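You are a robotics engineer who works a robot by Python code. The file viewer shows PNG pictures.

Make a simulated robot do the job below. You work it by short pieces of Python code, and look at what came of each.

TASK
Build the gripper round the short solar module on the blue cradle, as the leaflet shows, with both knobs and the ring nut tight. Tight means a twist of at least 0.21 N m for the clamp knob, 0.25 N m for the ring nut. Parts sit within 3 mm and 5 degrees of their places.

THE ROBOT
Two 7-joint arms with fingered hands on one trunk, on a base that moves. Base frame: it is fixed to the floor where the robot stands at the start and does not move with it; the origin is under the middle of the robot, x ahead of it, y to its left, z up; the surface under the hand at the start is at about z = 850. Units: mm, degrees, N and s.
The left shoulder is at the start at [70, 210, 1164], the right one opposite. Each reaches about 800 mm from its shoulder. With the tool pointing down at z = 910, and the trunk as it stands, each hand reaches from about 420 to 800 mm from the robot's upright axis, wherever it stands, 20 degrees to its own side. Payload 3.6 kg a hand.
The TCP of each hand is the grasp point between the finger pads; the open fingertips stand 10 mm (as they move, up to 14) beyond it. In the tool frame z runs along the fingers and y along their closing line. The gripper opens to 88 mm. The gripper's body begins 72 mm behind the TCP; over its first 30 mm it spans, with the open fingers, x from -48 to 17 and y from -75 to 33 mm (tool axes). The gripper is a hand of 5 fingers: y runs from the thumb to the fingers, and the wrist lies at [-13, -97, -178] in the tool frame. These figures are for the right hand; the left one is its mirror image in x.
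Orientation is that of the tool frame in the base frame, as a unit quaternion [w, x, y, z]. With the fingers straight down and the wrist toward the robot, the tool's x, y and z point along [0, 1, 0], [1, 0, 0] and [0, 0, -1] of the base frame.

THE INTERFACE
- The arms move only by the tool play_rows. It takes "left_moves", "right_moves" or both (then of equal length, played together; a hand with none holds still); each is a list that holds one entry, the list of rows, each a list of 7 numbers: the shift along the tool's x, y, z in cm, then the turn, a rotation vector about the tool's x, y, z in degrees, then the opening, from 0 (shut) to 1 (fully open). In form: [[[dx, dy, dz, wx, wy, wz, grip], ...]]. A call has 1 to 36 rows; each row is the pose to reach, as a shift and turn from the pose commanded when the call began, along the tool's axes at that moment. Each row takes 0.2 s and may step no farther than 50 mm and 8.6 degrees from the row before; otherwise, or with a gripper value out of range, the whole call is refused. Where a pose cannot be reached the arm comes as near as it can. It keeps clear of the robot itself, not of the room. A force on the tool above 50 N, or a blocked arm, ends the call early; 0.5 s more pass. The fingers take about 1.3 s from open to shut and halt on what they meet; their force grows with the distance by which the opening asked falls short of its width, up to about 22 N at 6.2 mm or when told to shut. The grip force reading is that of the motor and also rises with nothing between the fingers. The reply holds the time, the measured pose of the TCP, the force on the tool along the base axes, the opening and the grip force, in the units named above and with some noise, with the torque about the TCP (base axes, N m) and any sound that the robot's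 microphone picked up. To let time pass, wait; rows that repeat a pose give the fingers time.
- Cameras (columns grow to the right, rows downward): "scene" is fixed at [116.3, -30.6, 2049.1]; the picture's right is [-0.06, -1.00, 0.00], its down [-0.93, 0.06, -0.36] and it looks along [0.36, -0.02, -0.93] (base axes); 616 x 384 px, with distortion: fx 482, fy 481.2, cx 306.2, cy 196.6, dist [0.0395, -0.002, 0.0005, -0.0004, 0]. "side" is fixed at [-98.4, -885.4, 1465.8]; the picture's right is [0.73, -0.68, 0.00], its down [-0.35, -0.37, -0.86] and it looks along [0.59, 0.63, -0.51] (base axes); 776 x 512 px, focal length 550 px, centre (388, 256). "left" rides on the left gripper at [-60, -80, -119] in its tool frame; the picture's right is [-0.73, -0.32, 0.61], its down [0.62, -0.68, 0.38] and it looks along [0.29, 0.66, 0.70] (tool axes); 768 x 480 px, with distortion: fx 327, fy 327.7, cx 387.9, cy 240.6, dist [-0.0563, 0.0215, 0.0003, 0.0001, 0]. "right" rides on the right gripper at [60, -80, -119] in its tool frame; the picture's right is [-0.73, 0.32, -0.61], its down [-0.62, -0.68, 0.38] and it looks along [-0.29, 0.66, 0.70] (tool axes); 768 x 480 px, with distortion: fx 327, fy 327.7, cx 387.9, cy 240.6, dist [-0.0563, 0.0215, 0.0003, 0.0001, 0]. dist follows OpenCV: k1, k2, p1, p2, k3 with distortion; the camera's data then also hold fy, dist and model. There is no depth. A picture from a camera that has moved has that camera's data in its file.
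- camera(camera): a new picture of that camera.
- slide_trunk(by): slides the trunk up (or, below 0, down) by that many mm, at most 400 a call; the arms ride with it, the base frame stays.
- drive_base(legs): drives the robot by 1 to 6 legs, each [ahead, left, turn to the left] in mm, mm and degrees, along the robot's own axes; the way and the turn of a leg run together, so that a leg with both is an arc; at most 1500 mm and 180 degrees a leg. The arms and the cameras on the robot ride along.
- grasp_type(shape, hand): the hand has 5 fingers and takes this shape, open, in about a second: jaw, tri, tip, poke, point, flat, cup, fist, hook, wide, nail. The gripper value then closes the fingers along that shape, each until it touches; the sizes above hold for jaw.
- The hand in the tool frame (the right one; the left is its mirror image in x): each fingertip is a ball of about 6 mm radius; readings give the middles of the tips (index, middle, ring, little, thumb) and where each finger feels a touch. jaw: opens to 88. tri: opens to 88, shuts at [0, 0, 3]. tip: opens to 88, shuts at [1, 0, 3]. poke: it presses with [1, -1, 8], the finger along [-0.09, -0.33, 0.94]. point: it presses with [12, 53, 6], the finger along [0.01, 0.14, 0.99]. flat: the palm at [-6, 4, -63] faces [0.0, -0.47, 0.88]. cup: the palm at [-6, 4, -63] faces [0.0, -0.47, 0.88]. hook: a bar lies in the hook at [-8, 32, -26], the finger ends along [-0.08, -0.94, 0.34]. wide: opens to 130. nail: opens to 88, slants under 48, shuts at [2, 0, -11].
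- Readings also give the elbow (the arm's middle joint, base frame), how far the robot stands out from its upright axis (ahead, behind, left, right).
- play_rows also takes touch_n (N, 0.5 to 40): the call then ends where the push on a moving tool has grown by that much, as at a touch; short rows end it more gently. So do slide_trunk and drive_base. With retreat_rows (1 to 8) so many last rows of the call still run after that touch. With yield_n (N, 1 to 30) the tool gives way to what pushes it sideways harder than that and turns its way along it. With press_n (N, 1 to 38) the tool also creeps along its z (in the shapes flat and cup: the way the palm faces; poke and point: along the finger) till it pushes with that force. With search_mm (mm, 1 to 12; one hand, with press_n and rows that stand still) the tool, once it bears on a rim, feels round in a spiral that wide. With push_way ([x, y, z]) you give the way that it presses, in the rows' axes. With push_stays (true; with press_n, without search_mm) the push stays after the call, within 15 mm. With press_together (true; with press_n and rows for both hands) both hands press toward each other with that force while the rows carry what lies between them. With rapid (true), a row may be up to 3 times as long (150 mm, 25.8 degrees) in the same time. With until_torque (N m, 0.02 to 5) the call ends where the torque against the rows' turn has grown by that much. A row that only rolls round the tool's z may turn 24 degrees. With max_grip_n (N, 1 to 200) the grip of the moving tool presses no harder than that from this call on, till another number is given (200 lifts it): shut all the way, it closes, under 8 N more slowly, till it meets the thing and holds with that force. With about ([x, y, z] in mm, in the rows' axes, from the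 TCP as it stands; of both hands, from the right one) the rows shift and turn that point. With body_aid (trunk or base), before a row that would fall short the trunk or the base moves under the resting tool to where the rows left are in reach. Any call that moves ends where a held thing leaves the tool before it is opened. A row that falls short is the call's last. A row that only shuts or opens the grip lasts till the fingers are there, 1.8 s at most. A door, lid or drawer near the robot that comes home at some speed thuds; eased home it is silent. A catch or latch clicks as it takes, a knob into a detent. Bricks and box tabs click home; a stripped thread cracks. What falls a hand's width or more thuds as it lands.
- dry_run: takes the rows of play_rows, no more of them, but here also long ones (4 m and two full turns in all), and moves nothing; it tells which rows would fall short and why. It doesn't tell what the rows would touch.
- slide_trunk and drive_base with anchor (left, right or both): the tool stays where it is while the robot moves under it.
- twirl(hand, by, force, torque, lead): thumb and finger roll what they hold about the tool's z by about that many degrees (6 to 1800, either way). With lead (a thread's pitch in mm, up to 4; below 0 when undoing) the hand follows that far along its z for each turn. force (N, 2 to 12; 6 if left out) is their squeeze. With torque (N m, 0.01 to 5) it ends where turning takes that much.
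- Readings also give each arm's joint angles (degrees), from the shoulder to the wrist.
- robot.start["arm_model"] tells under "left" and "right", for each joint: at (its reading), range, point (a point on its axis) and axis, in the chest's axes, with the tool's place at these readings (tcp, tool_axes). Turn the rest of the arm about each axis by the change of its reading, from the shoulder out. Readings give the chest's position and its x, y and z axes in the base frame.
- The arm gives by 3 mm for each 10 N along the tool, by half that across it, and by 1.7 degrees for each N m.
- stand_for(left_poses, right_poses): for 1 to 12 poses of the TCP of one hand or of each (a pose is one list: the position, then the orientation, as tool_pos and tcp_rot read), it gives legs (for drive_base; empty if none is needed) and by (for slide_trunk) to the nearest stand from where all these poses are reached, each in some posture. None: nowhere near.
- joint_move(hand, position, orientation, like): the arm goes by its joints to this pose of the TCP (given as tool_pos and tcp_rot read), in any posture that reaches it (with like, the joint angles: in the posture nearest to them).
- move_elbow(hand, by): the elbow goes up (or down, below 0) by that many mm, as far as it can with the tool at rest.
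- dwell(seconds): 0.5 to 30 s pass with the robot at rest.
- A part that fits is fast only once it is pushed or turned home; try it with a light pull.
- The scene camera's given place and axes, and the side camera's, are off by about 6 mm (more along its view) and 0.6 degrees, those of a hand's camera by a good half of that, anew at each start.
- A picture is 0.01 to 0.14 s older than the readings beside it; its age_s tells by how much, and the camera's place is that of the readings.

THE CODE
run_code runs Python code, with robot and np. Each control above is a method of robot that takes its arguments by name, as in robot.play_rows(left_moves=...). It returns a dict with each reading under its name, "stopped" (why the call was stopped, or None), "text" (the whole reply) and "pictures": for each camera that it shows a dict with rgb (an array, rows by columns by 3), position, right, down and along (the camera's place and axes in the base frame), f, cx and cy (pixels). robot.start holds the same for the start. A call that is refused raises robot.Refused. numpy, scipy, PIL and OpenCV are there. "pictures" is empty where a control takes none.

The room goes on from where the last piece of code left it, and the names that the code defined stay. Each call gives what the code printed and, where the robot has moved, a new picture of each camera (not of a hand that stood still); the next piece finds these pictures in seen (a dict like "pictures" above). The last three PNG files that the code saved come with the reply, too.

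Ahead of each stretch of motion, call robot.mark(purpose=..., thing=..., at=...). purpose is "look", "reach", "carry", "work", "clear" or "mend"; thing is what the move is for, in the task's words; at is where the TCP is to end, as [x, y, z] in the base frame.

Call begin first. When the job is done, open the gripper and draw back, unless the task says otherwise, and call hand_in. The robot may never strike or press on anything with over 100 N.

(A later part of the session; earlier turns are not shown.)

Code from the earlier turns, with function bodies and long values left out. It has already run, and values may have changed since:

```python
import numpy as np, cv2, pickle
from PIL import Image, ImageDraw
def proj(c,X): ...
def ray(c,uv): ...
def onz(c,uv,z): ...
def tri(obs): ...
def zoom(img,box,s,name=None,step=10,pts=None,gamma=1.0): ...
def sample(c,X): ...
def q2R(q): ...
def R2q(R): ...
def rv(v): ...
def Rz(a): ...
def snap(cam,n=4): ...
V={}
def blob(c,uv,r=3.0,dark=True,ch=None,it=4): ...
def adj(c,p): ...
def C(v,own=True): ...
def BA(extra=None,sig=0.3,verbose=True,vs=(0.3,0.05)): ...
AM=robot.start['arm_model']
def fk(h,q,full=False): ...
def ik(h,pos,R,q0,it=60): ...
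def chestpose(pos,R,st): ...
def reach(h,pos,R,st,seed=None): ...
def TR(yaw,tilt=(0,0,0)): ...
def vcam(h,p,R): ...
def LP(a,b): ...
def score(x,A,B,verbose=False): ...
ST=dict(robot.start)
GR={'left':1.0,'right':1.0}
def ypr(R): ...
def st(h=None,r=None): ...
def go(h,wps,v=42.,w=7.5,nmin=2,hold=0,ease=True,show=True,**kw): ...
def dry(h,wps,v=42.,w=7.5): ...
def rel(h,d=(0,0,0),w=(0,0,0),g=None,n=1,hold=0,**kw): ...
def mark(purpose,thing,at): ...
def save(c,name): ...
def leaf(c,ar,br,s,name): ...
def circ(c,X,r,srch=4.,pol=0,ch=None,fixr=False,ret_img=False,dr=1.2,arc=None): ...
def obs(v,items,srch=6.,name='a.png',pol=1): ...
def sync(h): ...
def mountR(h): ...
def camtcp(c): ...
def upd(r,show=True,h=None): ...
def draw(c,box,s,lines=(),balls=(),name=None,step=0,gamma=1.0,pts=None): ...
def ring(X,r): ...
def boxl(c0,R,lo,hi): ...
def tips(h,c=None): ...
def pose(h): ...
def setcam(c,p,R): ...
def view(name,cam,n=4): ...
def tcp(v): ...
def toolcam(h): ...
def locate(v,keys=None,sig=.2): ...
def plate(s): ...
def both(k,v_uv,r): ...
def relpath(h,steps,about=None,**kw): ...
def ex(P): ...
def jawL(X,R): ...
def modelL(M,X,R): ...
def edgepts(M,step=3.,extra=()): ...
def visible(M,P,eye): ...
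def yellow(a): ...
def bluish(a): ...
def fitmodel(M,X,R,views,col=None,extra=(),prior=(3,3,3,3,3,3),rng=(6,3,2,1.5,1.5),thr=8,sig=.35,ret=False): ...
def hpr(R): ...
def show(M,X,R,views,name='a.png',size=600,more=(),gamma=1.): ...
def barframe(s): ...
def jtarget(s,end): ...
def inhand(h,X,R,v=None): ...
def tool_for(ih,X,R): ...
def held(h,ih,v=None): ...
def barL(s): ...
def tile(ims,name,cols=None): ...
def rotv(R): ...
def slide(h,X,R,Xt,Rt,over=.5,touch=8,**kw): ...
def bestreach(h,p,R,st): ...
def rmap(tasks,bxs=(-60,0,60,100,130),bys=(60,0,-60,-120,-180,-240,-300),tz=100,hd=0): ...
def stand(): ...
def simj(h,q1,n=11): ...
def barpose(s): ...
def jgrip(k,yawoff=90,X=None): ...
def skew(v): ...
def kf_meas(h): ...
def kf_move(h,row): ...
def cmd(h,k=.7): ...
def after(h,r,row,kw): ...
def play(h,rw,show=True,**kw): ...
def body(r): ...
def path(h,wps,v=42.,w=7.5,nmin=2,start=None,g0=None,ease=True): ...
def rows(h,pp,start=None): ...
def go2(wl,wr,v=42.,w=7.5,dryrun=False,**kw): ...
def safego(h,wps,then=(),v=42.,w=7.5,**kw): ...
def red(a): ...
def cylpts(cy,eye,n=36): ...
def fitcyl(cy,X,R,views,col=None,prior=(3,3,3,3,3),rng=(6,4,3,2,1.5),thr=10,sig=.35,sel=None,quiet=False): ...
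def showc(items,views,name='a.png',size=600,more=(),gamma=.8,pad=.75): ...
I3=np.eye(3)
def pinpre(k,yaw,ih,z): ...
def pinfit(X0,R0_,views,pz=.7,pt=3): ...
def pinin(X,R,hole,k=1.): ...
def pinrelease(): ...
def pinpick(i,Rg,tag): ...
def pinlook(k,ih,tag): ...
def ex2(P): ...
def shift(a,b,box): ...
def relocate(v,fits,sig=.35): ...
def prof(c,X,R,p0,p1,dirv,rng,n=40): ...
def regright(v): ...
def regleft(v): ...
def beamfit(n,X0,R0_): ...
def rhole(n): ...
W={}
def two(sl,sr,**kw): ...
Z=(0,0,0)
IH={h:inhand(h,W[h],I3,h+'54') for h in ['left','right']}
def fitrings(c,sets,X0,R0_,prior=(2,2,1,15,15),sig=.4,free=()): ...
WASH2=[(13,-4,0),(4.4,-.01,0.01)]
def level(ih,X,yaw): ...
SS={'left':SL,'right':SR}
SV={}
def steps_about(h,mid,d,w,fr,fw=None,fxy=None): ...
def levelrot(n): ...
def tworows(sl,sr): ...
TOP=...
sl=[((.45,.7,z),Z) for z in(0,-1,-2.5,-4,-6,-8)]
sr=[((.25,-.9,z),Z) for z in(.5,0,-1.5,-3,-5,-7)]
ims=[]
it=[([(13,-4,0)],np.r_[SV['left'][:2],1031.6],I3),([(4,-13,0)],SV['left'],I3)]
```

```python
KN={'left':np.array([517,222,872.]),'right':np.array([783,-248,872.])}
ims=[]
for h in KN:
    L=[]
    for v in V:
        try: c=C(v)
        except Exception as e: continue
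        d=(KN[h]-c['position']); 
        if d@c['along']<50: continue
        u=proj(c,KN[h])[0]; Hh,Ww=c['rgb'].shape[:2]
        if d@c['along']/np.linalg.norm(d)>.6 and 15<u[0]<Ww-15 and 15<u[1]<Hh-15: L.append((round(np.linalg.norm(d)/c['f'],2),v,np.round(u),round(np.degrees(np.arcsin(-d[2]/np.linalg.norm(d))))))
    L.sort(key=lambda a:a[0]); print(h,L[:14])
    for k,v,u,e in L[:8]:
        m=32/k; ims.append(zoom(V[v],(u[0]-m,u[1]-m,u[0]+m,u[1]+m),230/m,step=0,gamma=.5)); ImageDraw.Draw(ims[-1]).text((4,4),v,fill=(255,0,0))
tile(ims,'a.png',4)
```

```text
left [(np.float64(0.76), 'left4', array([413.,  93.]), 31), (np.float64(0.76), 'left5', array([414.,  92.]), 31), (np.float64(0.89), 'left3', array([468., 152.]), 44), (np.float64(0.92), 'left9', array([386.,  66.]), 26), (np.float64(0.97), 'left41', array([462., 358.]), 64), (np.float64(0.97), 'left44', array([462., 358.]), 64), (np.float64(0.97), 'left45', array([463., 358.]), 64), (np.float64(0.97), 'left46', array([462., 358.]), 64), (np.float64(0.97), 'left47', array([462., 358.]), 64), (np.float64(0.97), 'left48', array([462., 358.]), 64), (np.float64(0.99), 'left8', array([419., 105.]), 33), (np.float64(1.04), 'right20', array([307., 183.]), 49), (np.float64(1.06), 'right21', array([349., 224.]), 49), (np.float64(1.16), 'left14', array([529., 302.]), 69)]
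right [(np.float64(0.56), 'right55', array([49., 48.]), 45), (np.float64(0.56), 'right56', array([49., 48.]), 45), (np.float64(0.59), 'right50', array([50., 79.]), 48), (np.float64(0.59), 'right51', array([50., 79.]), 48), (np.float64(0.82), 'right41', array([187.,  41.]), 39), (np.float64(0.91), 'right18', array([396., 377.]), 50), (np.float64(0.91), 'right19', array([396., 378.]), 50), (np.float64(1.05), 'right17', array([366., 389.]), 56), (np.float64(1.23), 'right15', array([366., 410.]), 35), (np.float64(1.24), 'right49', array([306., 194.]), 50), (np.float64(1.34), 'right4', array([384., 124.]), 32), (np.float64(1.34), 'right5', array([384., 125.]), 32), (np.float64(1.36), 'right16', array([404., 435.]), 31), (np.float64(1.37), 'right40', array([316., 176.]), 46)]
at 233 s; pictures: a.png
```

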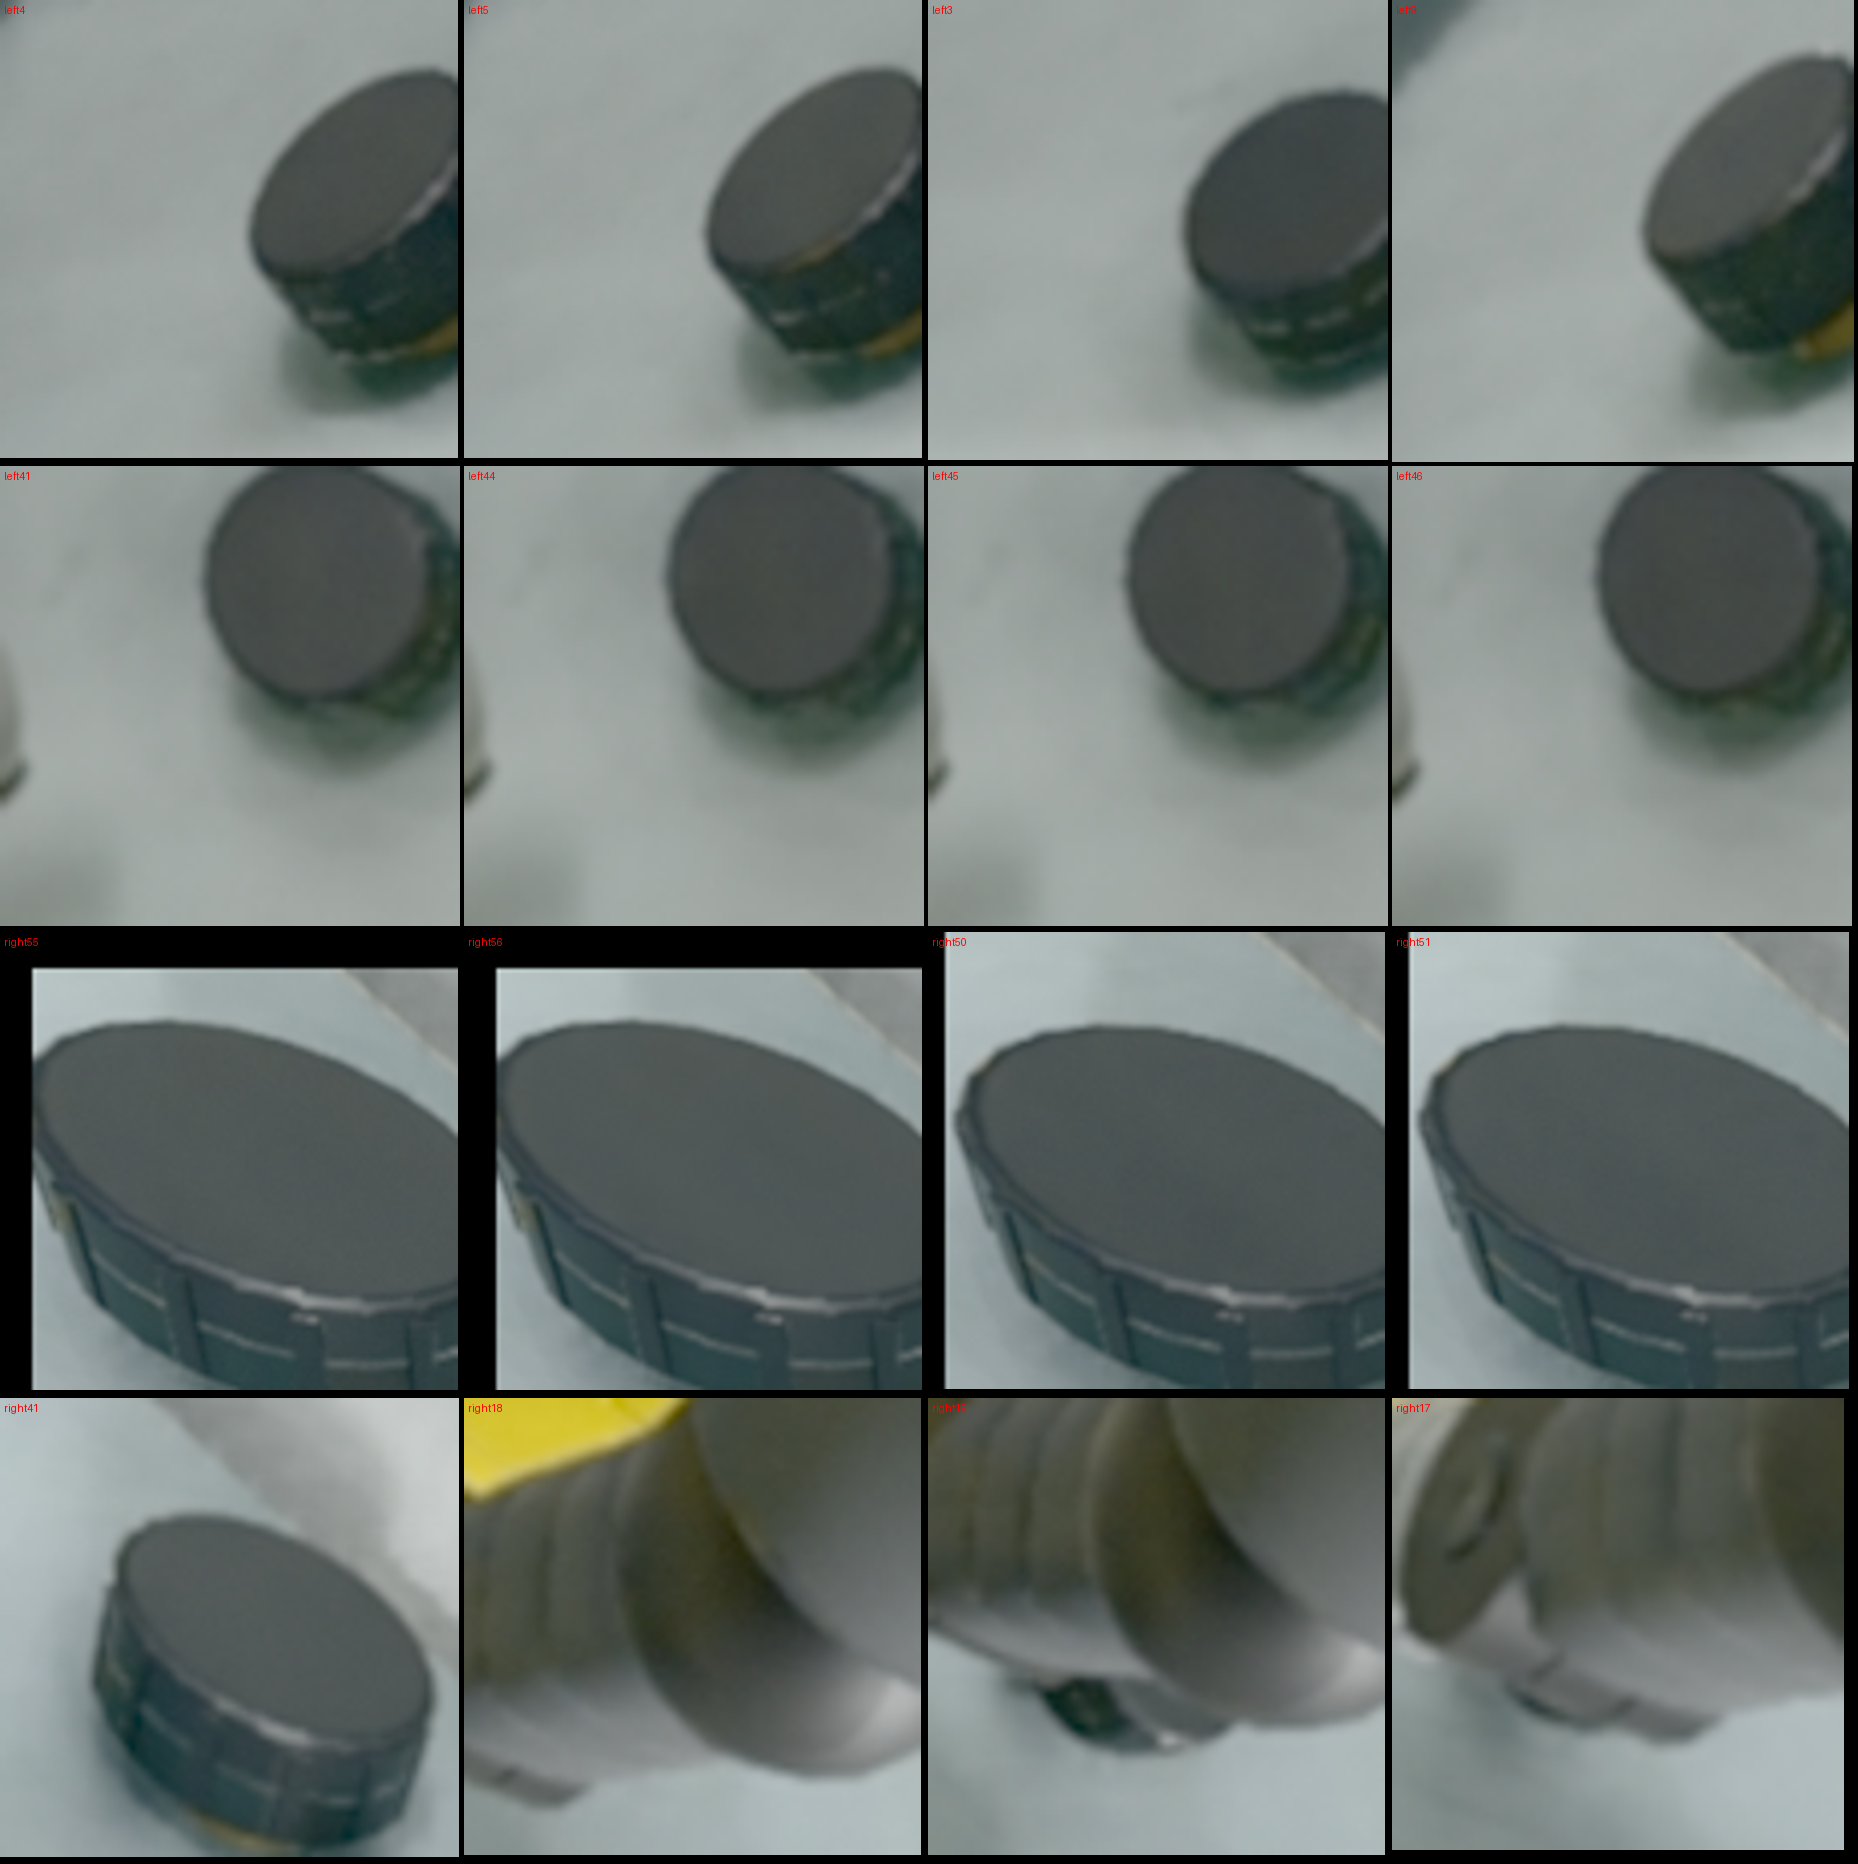

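```python
def px(v,h,x,y,k):
    u=proj(C(v),KN[h])[0]; m=32/k; o=np.round([u[0]-m,u[1]-m]); return o+np.array([x,y])/(230/m)-.5
XL,e=tri([(C('left4'),px('left4','left',365,168,.76)),(C('left3'),px('left3','left',1308-928,192,.89)),(C('left41'),px('left41','left',318,577-466,.97))]); print(XL,e)
XR,e=tri([(C('right41'),px('right41','right',275,1628-1398,.82)),(C('right51'),px('right51','right',1680-1392,1160-932,.59))]); print(XR,e)
ims=[]
for X,vs in((XL,['left4','left3','left9','left41']),(XR,['right41','right51','right55','right49'])):
    for v in vs:
        o=circ(C(v),X,17,2.5,0,dr=2.); print(v,o[:3])
        c=C(v); u=proj(c,X-[0,0,12])[0]; w=np.abs(proj(c,ring(X,30))-u).max()*.95
        ims.append(draw(c,(u[0]-w,u[1]-w,u[0]+w,u[1]+w),230/w,[ring(o[0],o[1])],gamma=.5))
tile(ims,'a.png',4)
```

```text
[504.5  206.46 872.82] [-0.42  0.79 -0.39 -0.32  0.27 -1.3 ]
[ 786.41 -250.03  873.2 ] [-0.11 -0.39  0.06  0.24]
left4 (array([504.25, 207.57, 872.82]), np.float64(15.794813986761406), np.float64(0.5300544077637409))
left3 (array([504.21, 207.72, 872.82]), np.float64(16.256012797939043), np.float64(0.8117286370724833))
left9 (array([506.9 , 206.73, 872.82]), np.float64(16.059037942082508), np.float64(0.6119398708960582))
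left41 (array([503.04, 208.09, 872.82]), np.float64(17.59188475267798), np.float64(0.792667622170175))
right41 (array([ 786.5 , -251.06,  873.2 ]), np.float64(15.686915136167144), np.float64(0.5018970955015122))
right51 (array([ 783.98, -252.72,  873.2 ]), np.float64(17.516018476627792), np.float64(0.7554835283874815))
right55 (array([ 783.56, -252.6 ,  873.2 ]), np.float64(17.762058306817305), np.float64(0.7066927833438374))
right49 (array([ 785.55, -250.06,  873.2 ]), np.float64(15.756111486877833), np.float64(0.5498891528761112))
at 233 s; pictures: a.png
```

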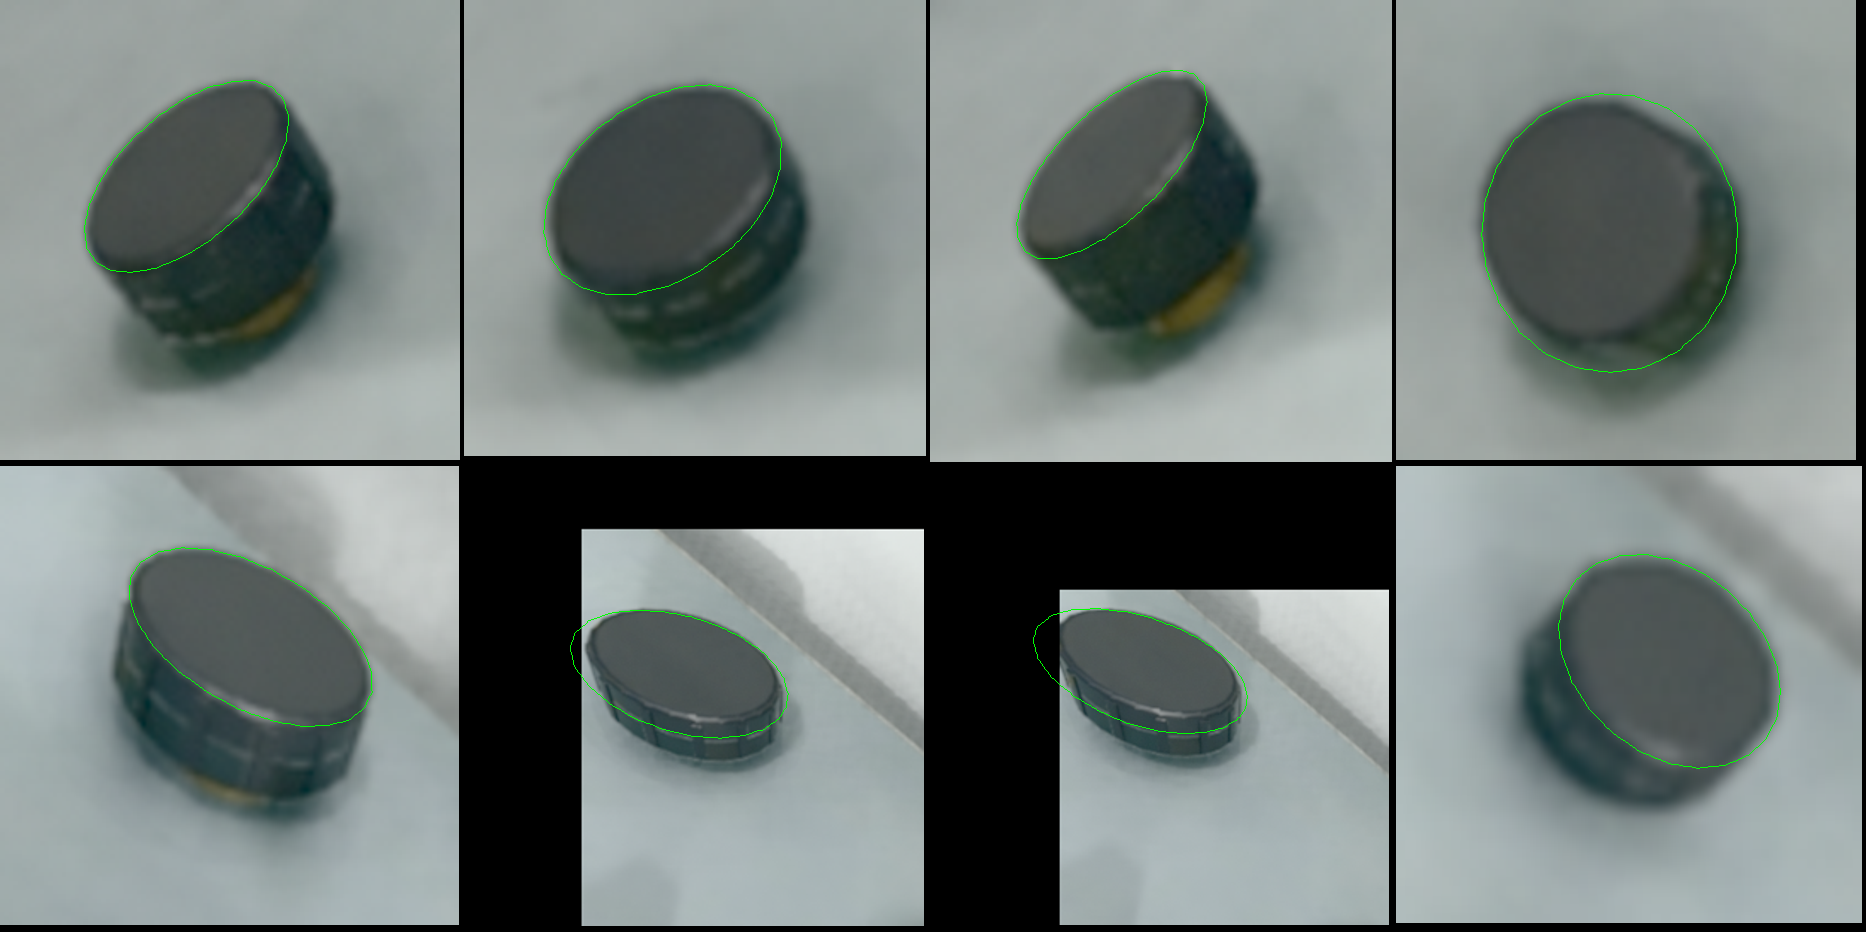

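```python
KNOB=[(15.4,-16,0),(10,-24,-16)]
ims=[]
for h,X,vs in(('left',XL,['left4','left3','left9','left41']),('right',XR,['right41','right51','right55','right49'])):
    X,R=fitcyl([KNOB[0]],X+[0,0,.5],I3,vs,prior=(3,3,3,.1,.1),rng=(3,2,1.5)); KN[h]=X
    ims+=showc([(KNOB,X,I3)],vs,None,size=460,gamma=.5,pad=.6)
tile(ims,'a.png',4)
```

```text
cyl [504.69 207.03 873.99] tilt [ 0.   -0.01] sd [0.28 0.1  0.24 0.1  0.1 ] [(64, 0.62), (65, 0.63), (70, 0.64), (64, 0.46)]
cyl [ 786.5  -250.39  872.66] tilt [ 0.02 -0.01] sd [0.12 0.12 0.17 0.1  0.1 ] [(61, 0.76), (62, 0.52), (65, 0.59), (73, 0.31)]
at 233 s; pictures: a.png
```

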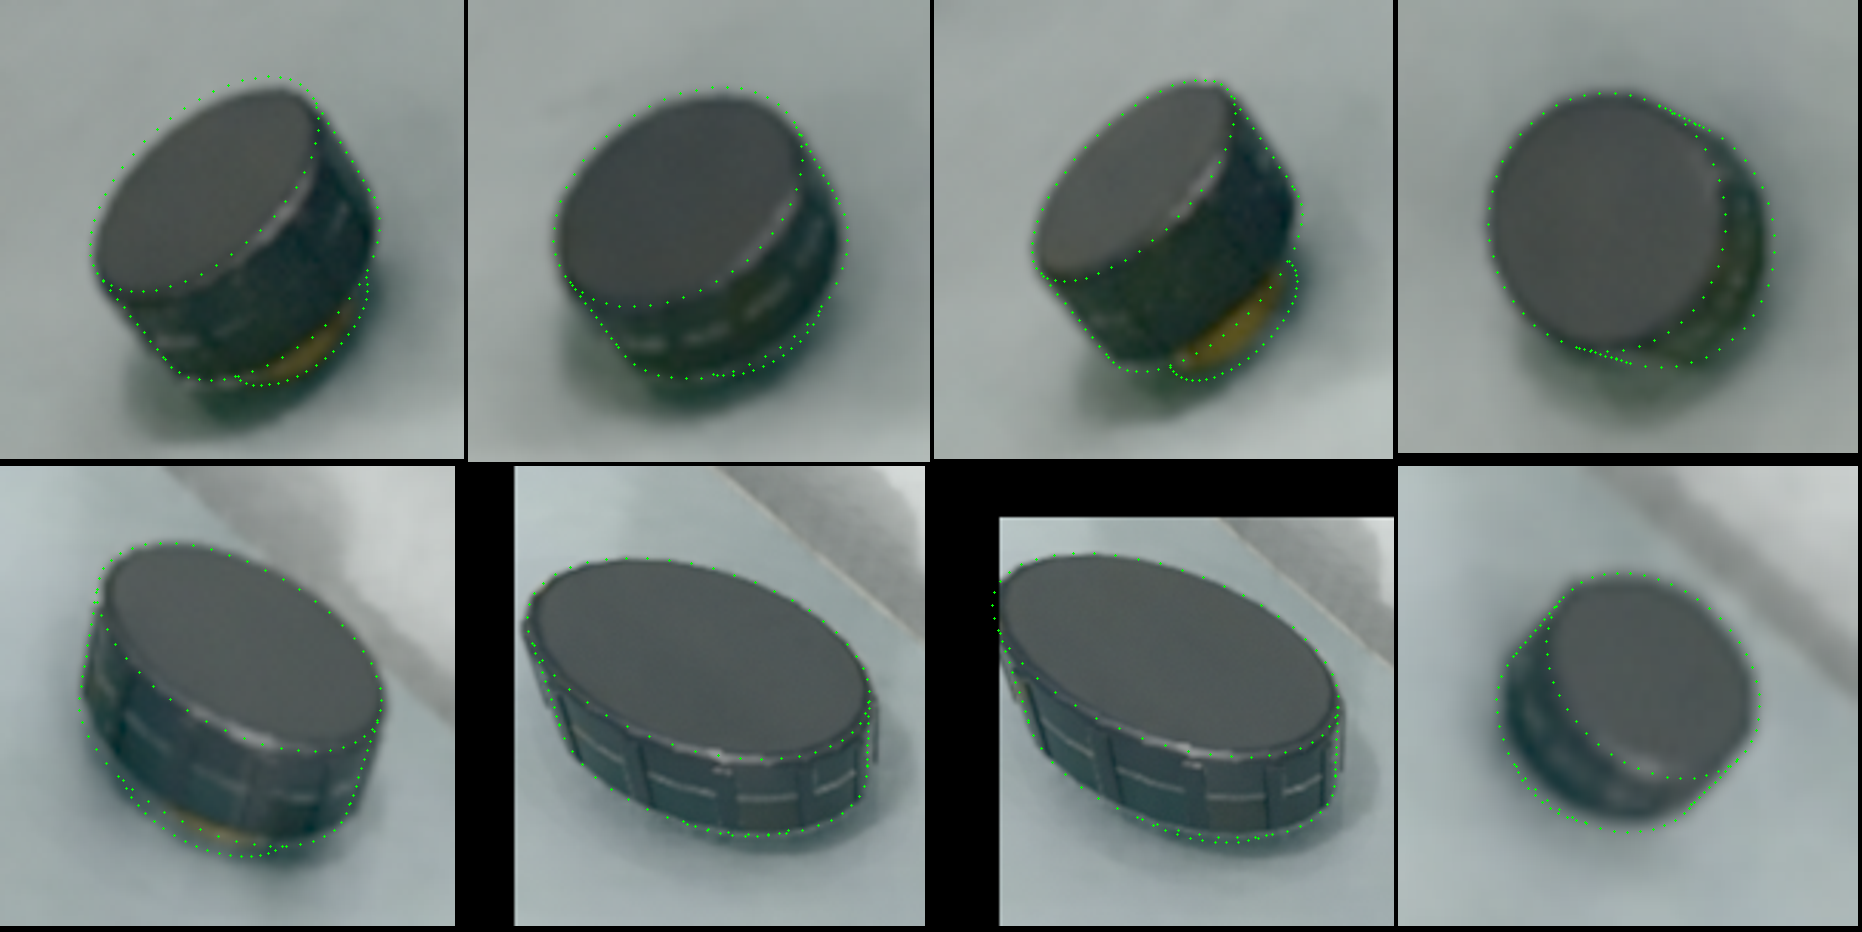

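```python
GR['left']=0.07
mark('carry','washers',pose('right')[0]-[0,0,12.5])
r=relpath('right',[((0,0,-z),Z) for z in(3,7,10.5,12.5)],touch_n=3)
view('right60','right',4)
it=[([(13,-4,0)],np.r_[SV['right'][:2],1031.6],I3),([(4,-13,0)],SV['right'],I3)]
tile(showc(it,['right60'],None,pad=.9,gamma=.7),'a.png')
```

```text
t=234.7 stopped=None base=[60.6, -162.7, -0.2] chest z=1201.4
  right [ 423.42 -259.43 1026.98] ypr [80.19  1.01 13.45] F [0.4, -1.3, 1.0] T [-0.01, 0.02, 0.0] w 18.0 g 5.4 q [ 104.   56. -107.  125.  118.  -50.  -19.]
   * right_touch [[0.0, 10.3, -4.9], None, None, None, [-1.1, -12.9, -4.9]]
   * right joints allow a turn about the tool's z of [190.0, -80.0]
  track err right [-0.78 -0.62  0.08  0.1   0.02 -0.02]
at 235 s; pictures: scene, right, left, side, a.png
```

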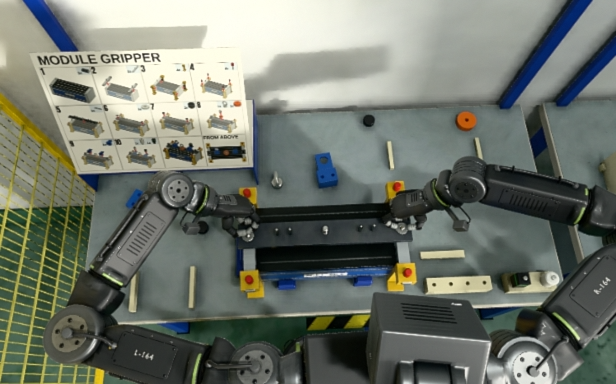

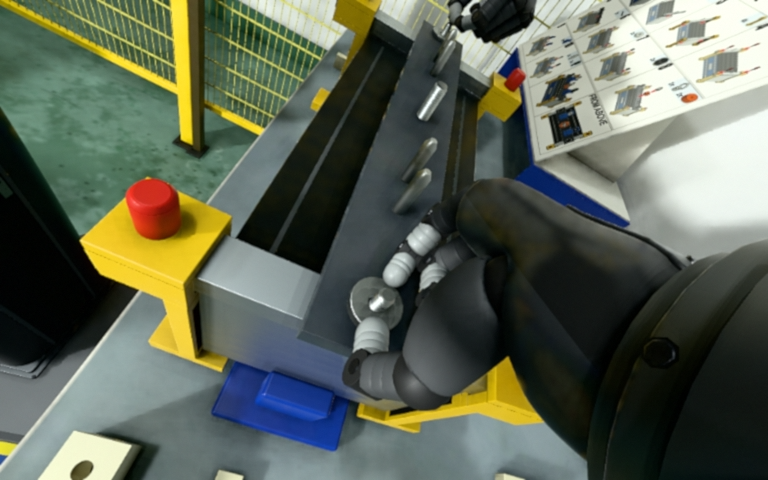

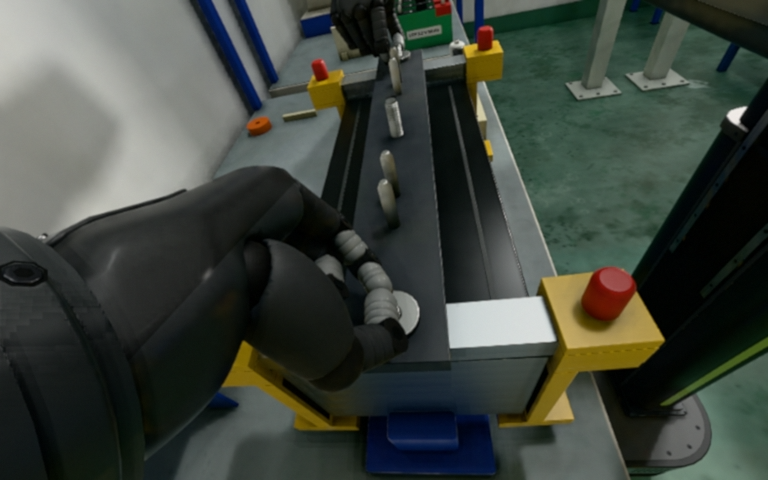

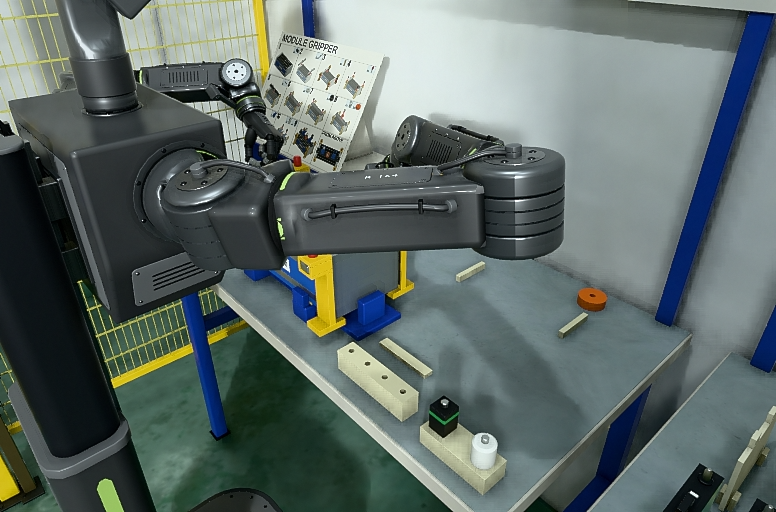

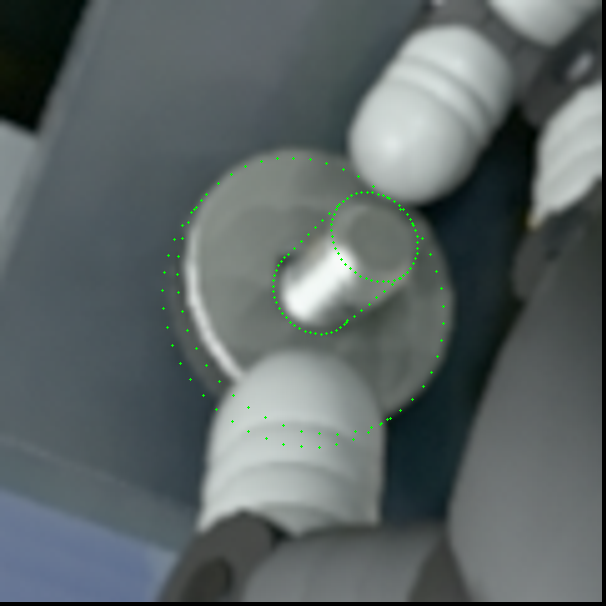

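```python
ims=[]
for v in ['right51','right55','right41','right49','right40','right4']:
    c=C(v); u=proj(c,[845,-250,835])[0]; k=np.linalg.norm(c['position']-[845,-250,835])/327; m=max(60/k,40)
    ims.append(zoom(c,(u[0]-m,u[1]-m,u[0]+m,u[1]+m),300/m,step=20,gamma=1.)); print(v,c['position'])
tile(ims,'a.png',3)
```

```text
right51 [ 700.26 -348.19 1016.13]
right55 [ 698.86 -347.63 1001.14]
right41 [ 603.41 -356.64 1040.28]
right49 [ 521.21 -238.69 1179.98]
right40 [ 476.25 -286.17 1195.71]
right4 [ 450.7  -412.8  1106.38]
at 235 s; pictures: a.png
```

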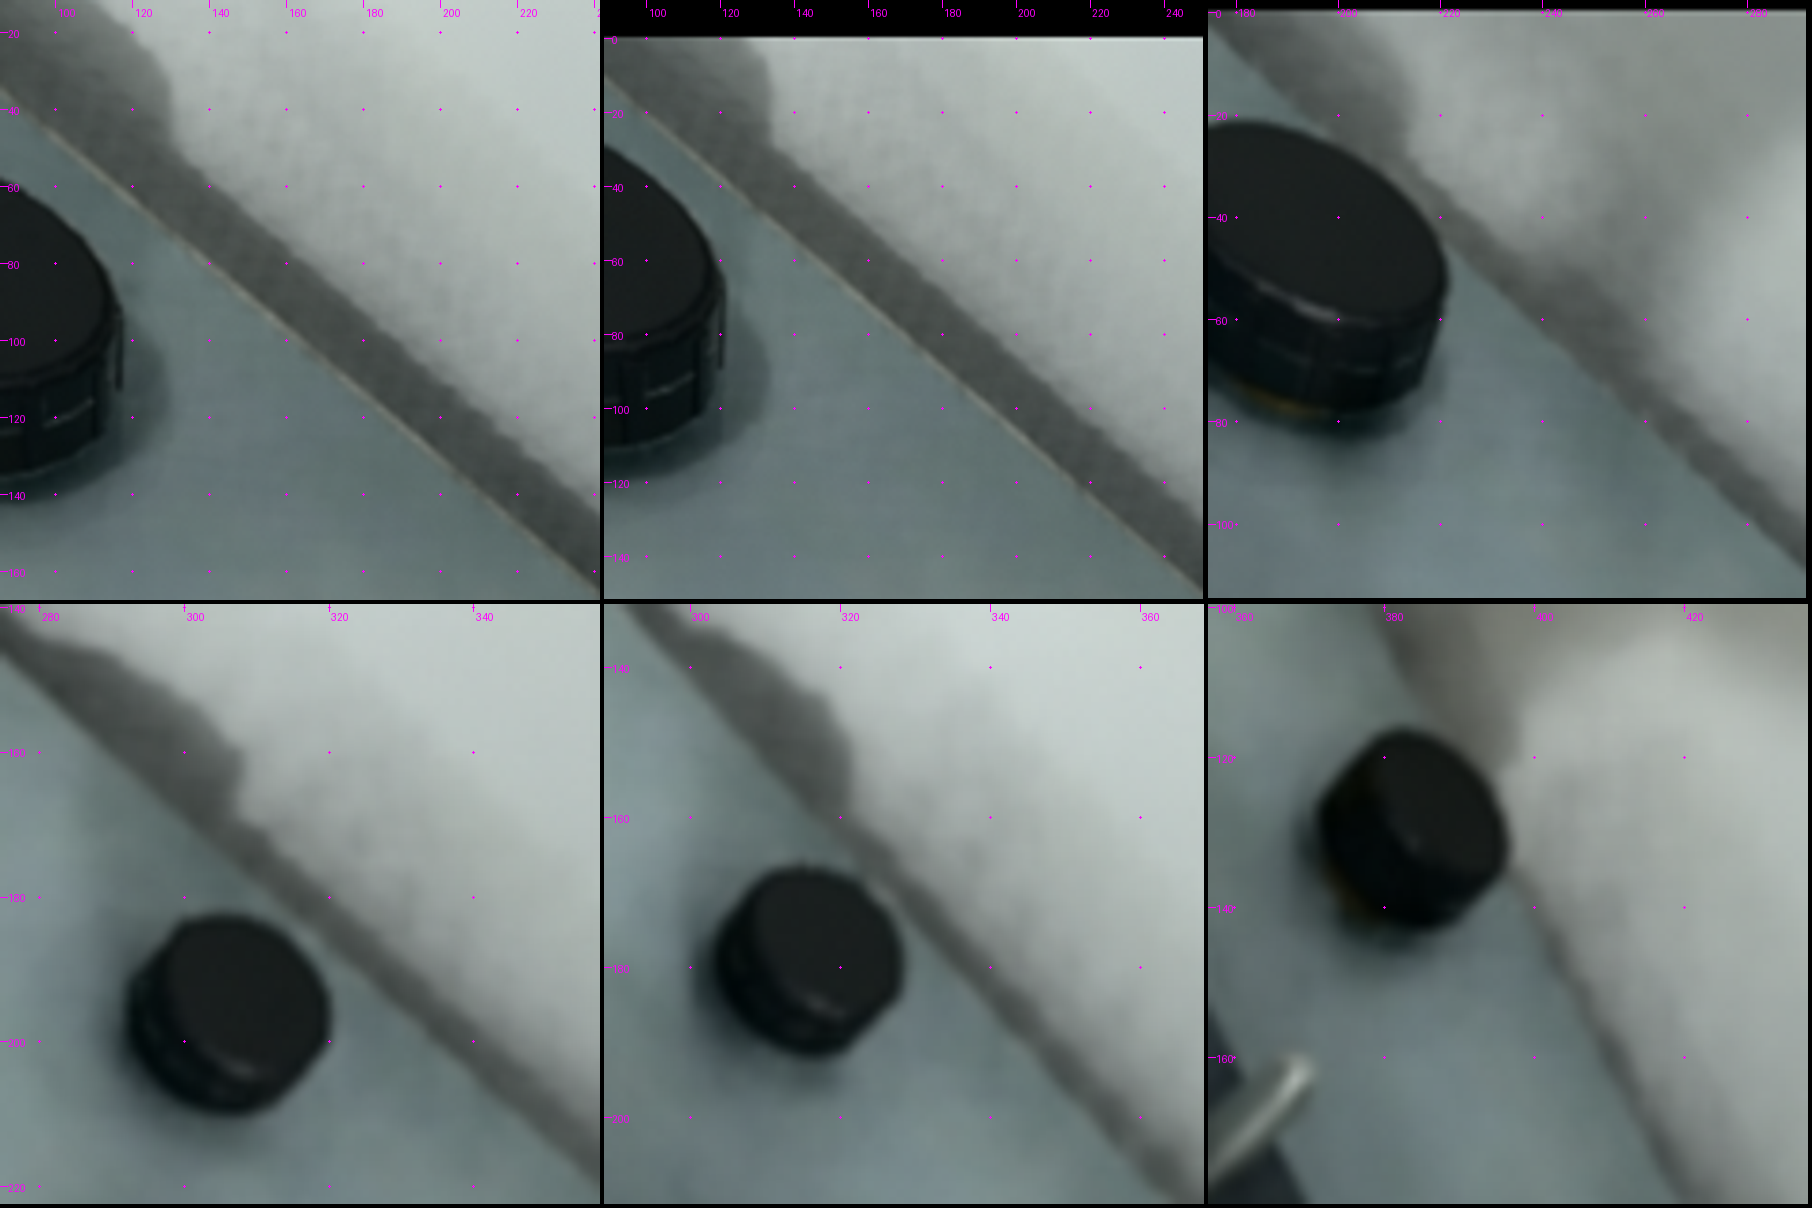

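```python
print(tri([(C('right51'),(131,51)),(C('right55'),(133,28.5)),(C('right41'),(213.5,27.5)),(C('right49'),(306.5,167.5)),(C('right40'),(321,160))]))
print(onz(C('right51'),(160,96),850))
for y in(0,15,30,45,60): print('R knob',y,[np.round(bestreach('right',[786.5,-250.4,z],TR(y),stand())[0]) for z in(868,915)])
for y in(-20,-40,-60): print('L knob',y,[np.round(bestreach('left',[504.7,207,z],TR(y),stand())[0]) for z in(868,915)])
print(AM['left']['range'],AM['right']['range'])
```

```text
(array([ 843.61, -228.38,  844.06]), array([-0.99,  0.03,  1.01, -0.01, -0.72,  0.6 ,  0.66,  0.85,  0.6 , -2.07]))
[ 827.89 -260.01  850.  ]
R knob 0 [np.float64(7.0), np.float64(13.0)]
R knob 15 [np.float64(6.0), np.float64(12.0)]
R knob 30 [np.int64(-99), np.float64(6.0)]
R knob 45 [np.int64(-99), np.int64(-99)]
R knob 60 [np.int64(-99), np.int64(-99)]
L knob -20 [np.float64(32.0), np.float64(28.0)]
L knob -40 [np.float64(40.0), np.float64(36.0)]
L knob -60 [np.float64(33.0), np.float64(29.0)]
[[-66.0, 170.0], [-23.0, 147.0], [-147.0, 147.0], [2.0, 144.0], [-164.0, 164.0], [-81.0, 81.0], [-172.0, 172.0]] [[-66.0, 170.0], [-23.0, 147.0], [-147.0, 147.0], [2.0, 144.0], [-164.0, 164.0], [-81.0, 81.0], [-172.0, 172.0]]
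at 235 s; pictures: none, as the robot has not moved
```

```python
mark('clear','washers',pose('right')[0])
rel('right',g=.4)
pl,Rl=pose('left'); pr,Rr=pose('right')
KL=KN['left'];KR=KN['right']
wl=[(pl+[0,3,22],Rl,.2),(pl+[25,70,30],TR(-62,(0,-14,0)),.5),(np.r_[KL[:2]+[-8,8],990],TR(-50),.8),(np.r_[KL[:2],935],TR(-45),.9)]
wr=[(pr+[0,0,30],Rr,.4),(pr+[60,-3,62],TR(65),.5),(np.array([660,-252,1040.]),TR(30),.7),(np.array([730,-250,985.]),TR(15),.8)]
r=go2(wl,wr,dryrun=True)
assert 'every row is in reach' in r['text']
mark('reach','knobs',wl[-1][0])
go2(wl,wr)
for h in ['left','right']:
    upd(robot.grasp_type(shape='tip',hand=h),show=False); GR[h]=1.
    print(ST[h+'_fingertips'])
for h in ['left','right']: view(h+'61',h,4)
view('scene61','scene',4)
it=lambda h:[([(13,-4,0)],np.r_[SV[h][:2],1031.6],I3),([(4,-13,0)],SV[h],I3)]
tile(showc([(KNOB,KN['left'],I3)],['left61'],None,size=450,gamma=.6)+showc([(KNOB,KN['right'],I3)],['right61'],None,size=450,gamma=.6)+showc(it('left'),['scene61'],None,size=450)+showc(it('right'),['scene61'],None,size=450),'a.png')
```

```text
t=236.2 stopped=None base=[60.6, -162.7, -0.2] chest z=1201.4
  right [ 423.17 -258.87 1026.6 ] ypr [80.14  1.07 13.36] F [0.9, -0.2, 0.1] T [0.0, 0.0, -0.01] w 35.8 g 0.0 q [ 104.   56. -107.  125.  118.  -50.  -19.]
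   * right_mean force [0.09, -0.5, 0.26]
   * right joints allow a turn about the tool's z of [190.0, -80.0]
  track err right [-0.63  0.06 -0.33 -0.03 -0.07 -0.05]
13 every row is in reach
left fingertips at the last pose, as now bent (base frame): [[503.0, 203.0, 946.0], [507.0, 213.0, 982.0], [516.0, 224.0, 989.0], [522.0, 232.0, 993.0], [498.0, 210.0, 947.0]]
right fingertips at the last pose, as now bent (base frame): [[752.0, -243.0, 995.0], [729.0, -259.0, 1025.0], [730.0, -272.0, 1032.0], [731.0, -282.0, 1038.0], [705.0, -256.0, 997.0]]
t=239.3 stopped=None base=[60.6, -162.7, -0.2] chest z=1199.8
  left [504.46 206.94 936.24] ypr [-44.86   0.05  -0.2 ] F [-0.3, 0.4, -0.7] T [0.02, 0.0, -0.01] w 79.4 g 0.1 q [ 62.  88. -77. 108. 106. -44. -36.]
  right [ 730.52 -250.18  986.3 ] ypr [15.28  0.1  -0.01] F [0.3, -0.8, -0.4] T [-0.02, 0.05, 0.0] w 70.4 g 0.1 q [ 102.   22. -117.   72.   82.  -42.   45.]
   * left joints allow a turn about the tool's z of [60.0, -80.0]
   * right joints allow a turn about the tool's z of [80.0, -60.0]
  track err left [-0.26 -0.2   1.4  -0.11  0.18  0.14]
  track err right [ 0.41 -0.23  1.31 -0.04  0.08  0.27]
[[-0.5, 47.5, 1.5], [7.1, -3.2, -40.5], [21.4, -5.8, -47.3], [30.5, -7.4, -51.8], [-0.1, -49.7, 1.8]]
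[[0.0, 49.2, 1.3], [-7.6, -2.4, -40.5], [-21.5, -6.3, -47.2], [-30.8, -6.8, -51.9], [-0.2, -50.3, 1.4]]
at 249 s; pictures: scene, right, left, side, a.png
```

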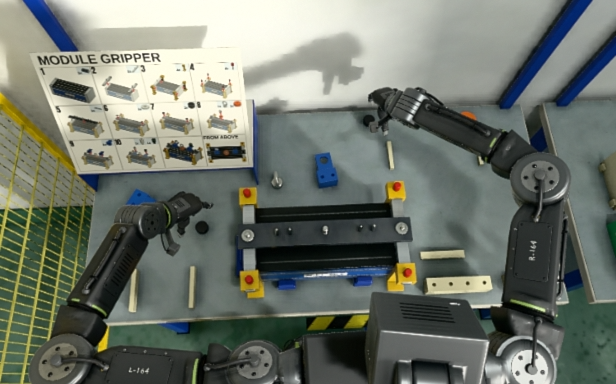

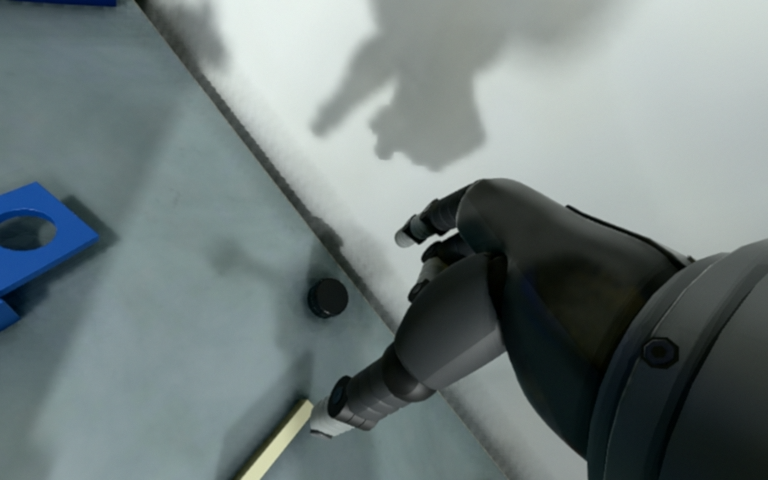

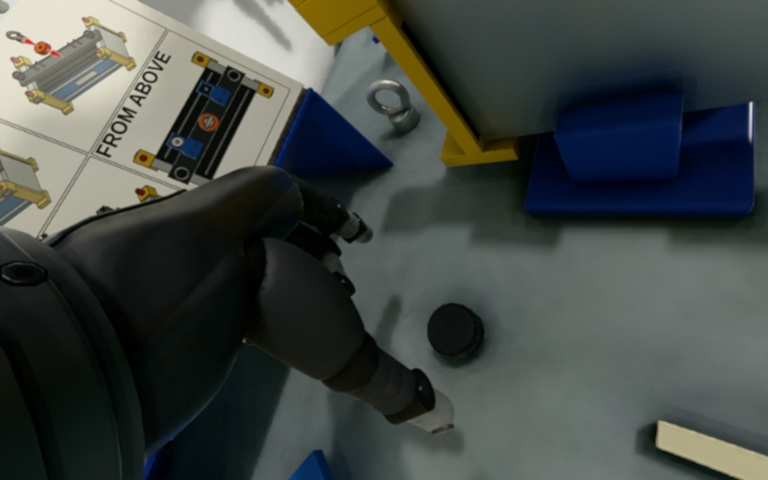

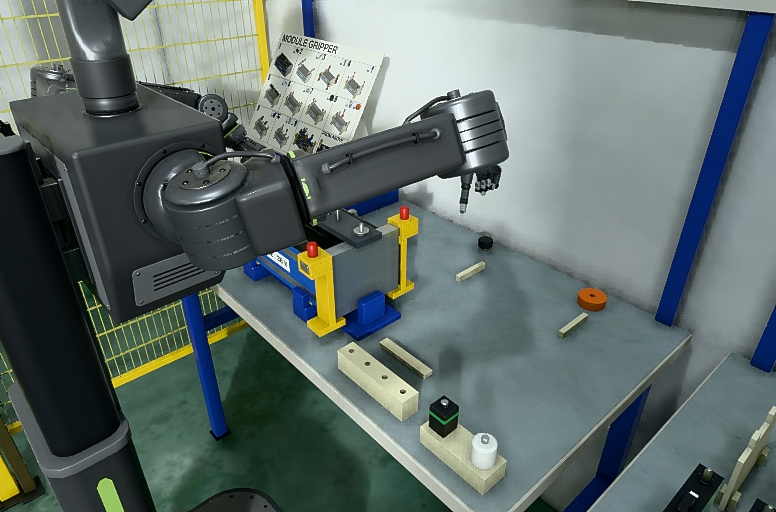

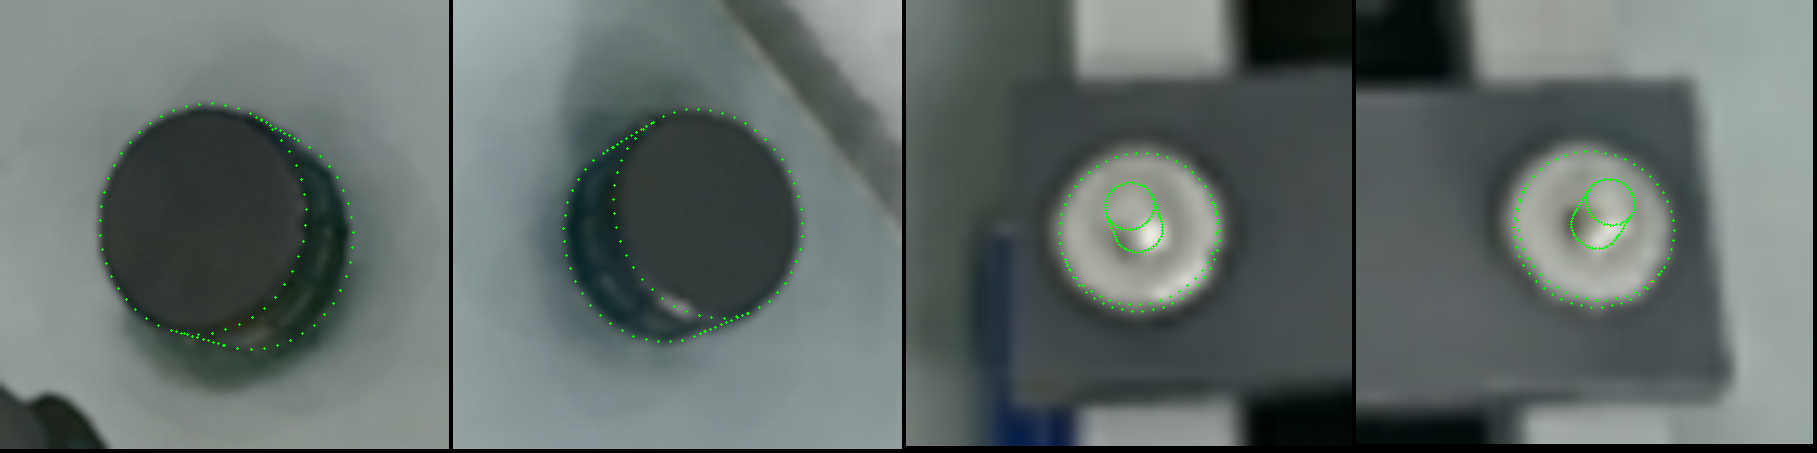

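```python
KNOB=[(15.1,-15,0),(9.5,-22.5,-15)]
for h in KN:
    KN[h],_=fitcyl([KNOB[0]],np.r_[KN[h][:2],872.7],I3,[h+'61'],prior=(3,3,.3,.1,.1),rng=(3,2,1.5))
GZ=869.
Rl,Rr=TR(-45),TR(8)
gl=np.r_[KN['left'][:2],GZ]-Rl@[-.5,-.5,0]; gr=np.r_[KN['right'][:2],GZ]-Rr@[.5,-.5,0]
wl=[(gl+[0,0,25],Rl,.55),(gl,Rl,.52)]; wr=[(gr+[-10,0,50],Rr,.55),(gr+[0,0,18],Rr,.52),(gr,Rr,.52)]
r=go2(wl,wr,v=30,dryrun=True); assert 'every row is in reach' in r['text']
mark('reach','knobs',gr)
go2(wl,wr,v=30)
ims=[]
for h in KN:
    view(h+'62',h,4); X,_=fitcyl([KNOB[0]],KN[h],I3,[h+'62'],prior=(3,3,.6,.1,.1),rng=(4,3,2,1.5)); KN[h]=X; p,Rt=tcp(h+'62'); print(h,'knob top in tool',Rt.T@(X-p),np.array(ST[h+'_fingertips'])[[0,4]])
    ims+=showc([(KNOB,X,I3)],[h+'62'],None,size=800,gamma=.6,pad=1.1)
tile(ims,'a.png')
```

```text
cyl [505.34 206.43 872.76] tilt [-0. -0.] sd [0.24 0.15 0.3  0.1  0.1 ] [(49, 0.48)]
cyl [ 785.73 -250.82  872.77] tilt [ 0.01 -0.01] sd [0.26 0.19 0.3  0.1  0.1 ] [(63, 0.53)]
7 every row is in reach
left fingertips at the last pose, as now bent (base frame): [[540.0, 172.0, 867.0], [508.0, 213.0, 909.0], [516.0, 225.0, 916.0], [523.0, 233.0, 921.0], [470.0, 242.0, 868.0]]
right fingertips at the last pose, as now bent (base frame): [[835.0, -245.0, 868.0], [784.0, -260.0, 909.0], [783.0, -273.0, 916.0], [783.0, -283.0, 921.0], [737.0, -258.0, 868.0]]
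t=254.3 stopped=None base=[60.6, -162.7, -0.2] chest z=1199.8
  left [506.87 207.26 867.65] ypr [-44.85  -0.02  -0.24] F [-0.9, -0.1, -0.1] T [0.0, 0.01, 0.02] w 46.5 g 0.0 q [ 55.  84. -81. 102. 107. -35. -42.]
  right [ 787.15 -250.94  868.1 ] ypr [ 8.03  0.04 -0.24] F [-0.3, 0.8, 0.5] T [0.0, 0.0, -0.02] w 45.7 g 0.2 q [  81.    6. -112.   34.   85.  -36.   31.]
   * left joints allow a turn about the tool's z of [100.0, -10.0]
   * right joints allow a turn about the tool's z of [30.0, -10.0]
  track err left [ 0.81  0.73 -1.11 -0.2   0.18  0.17]
  track err right [ 0.92  0.26 -0.75 -0.26  0.01  0.08]
cyl [504.93 205.77 872.89] tilt [ 0.   -0.01] sd [0.46 0.2  0.56 0.1  0.1 ] [(50, 0.5)]
left knob top in tool [-2.45 -0.32 -5.23] [[  0.   28.9   4.2]
 [  0.5 -30.2   3.5]]
cyl [ 785.22 -251.3   873.01] tilt [-0.  0.] sd [0.38 0.34 0.53 0.1  0.1 ] [(40, 0.48)]
right knob top in tool [-0.11 -1.96 -4.9 ] [[ -0.6  29.    3.1]
 [  0.1 -29.7   3.5]]
at 254 s; pictures: scene, right, left, side, a.png
```

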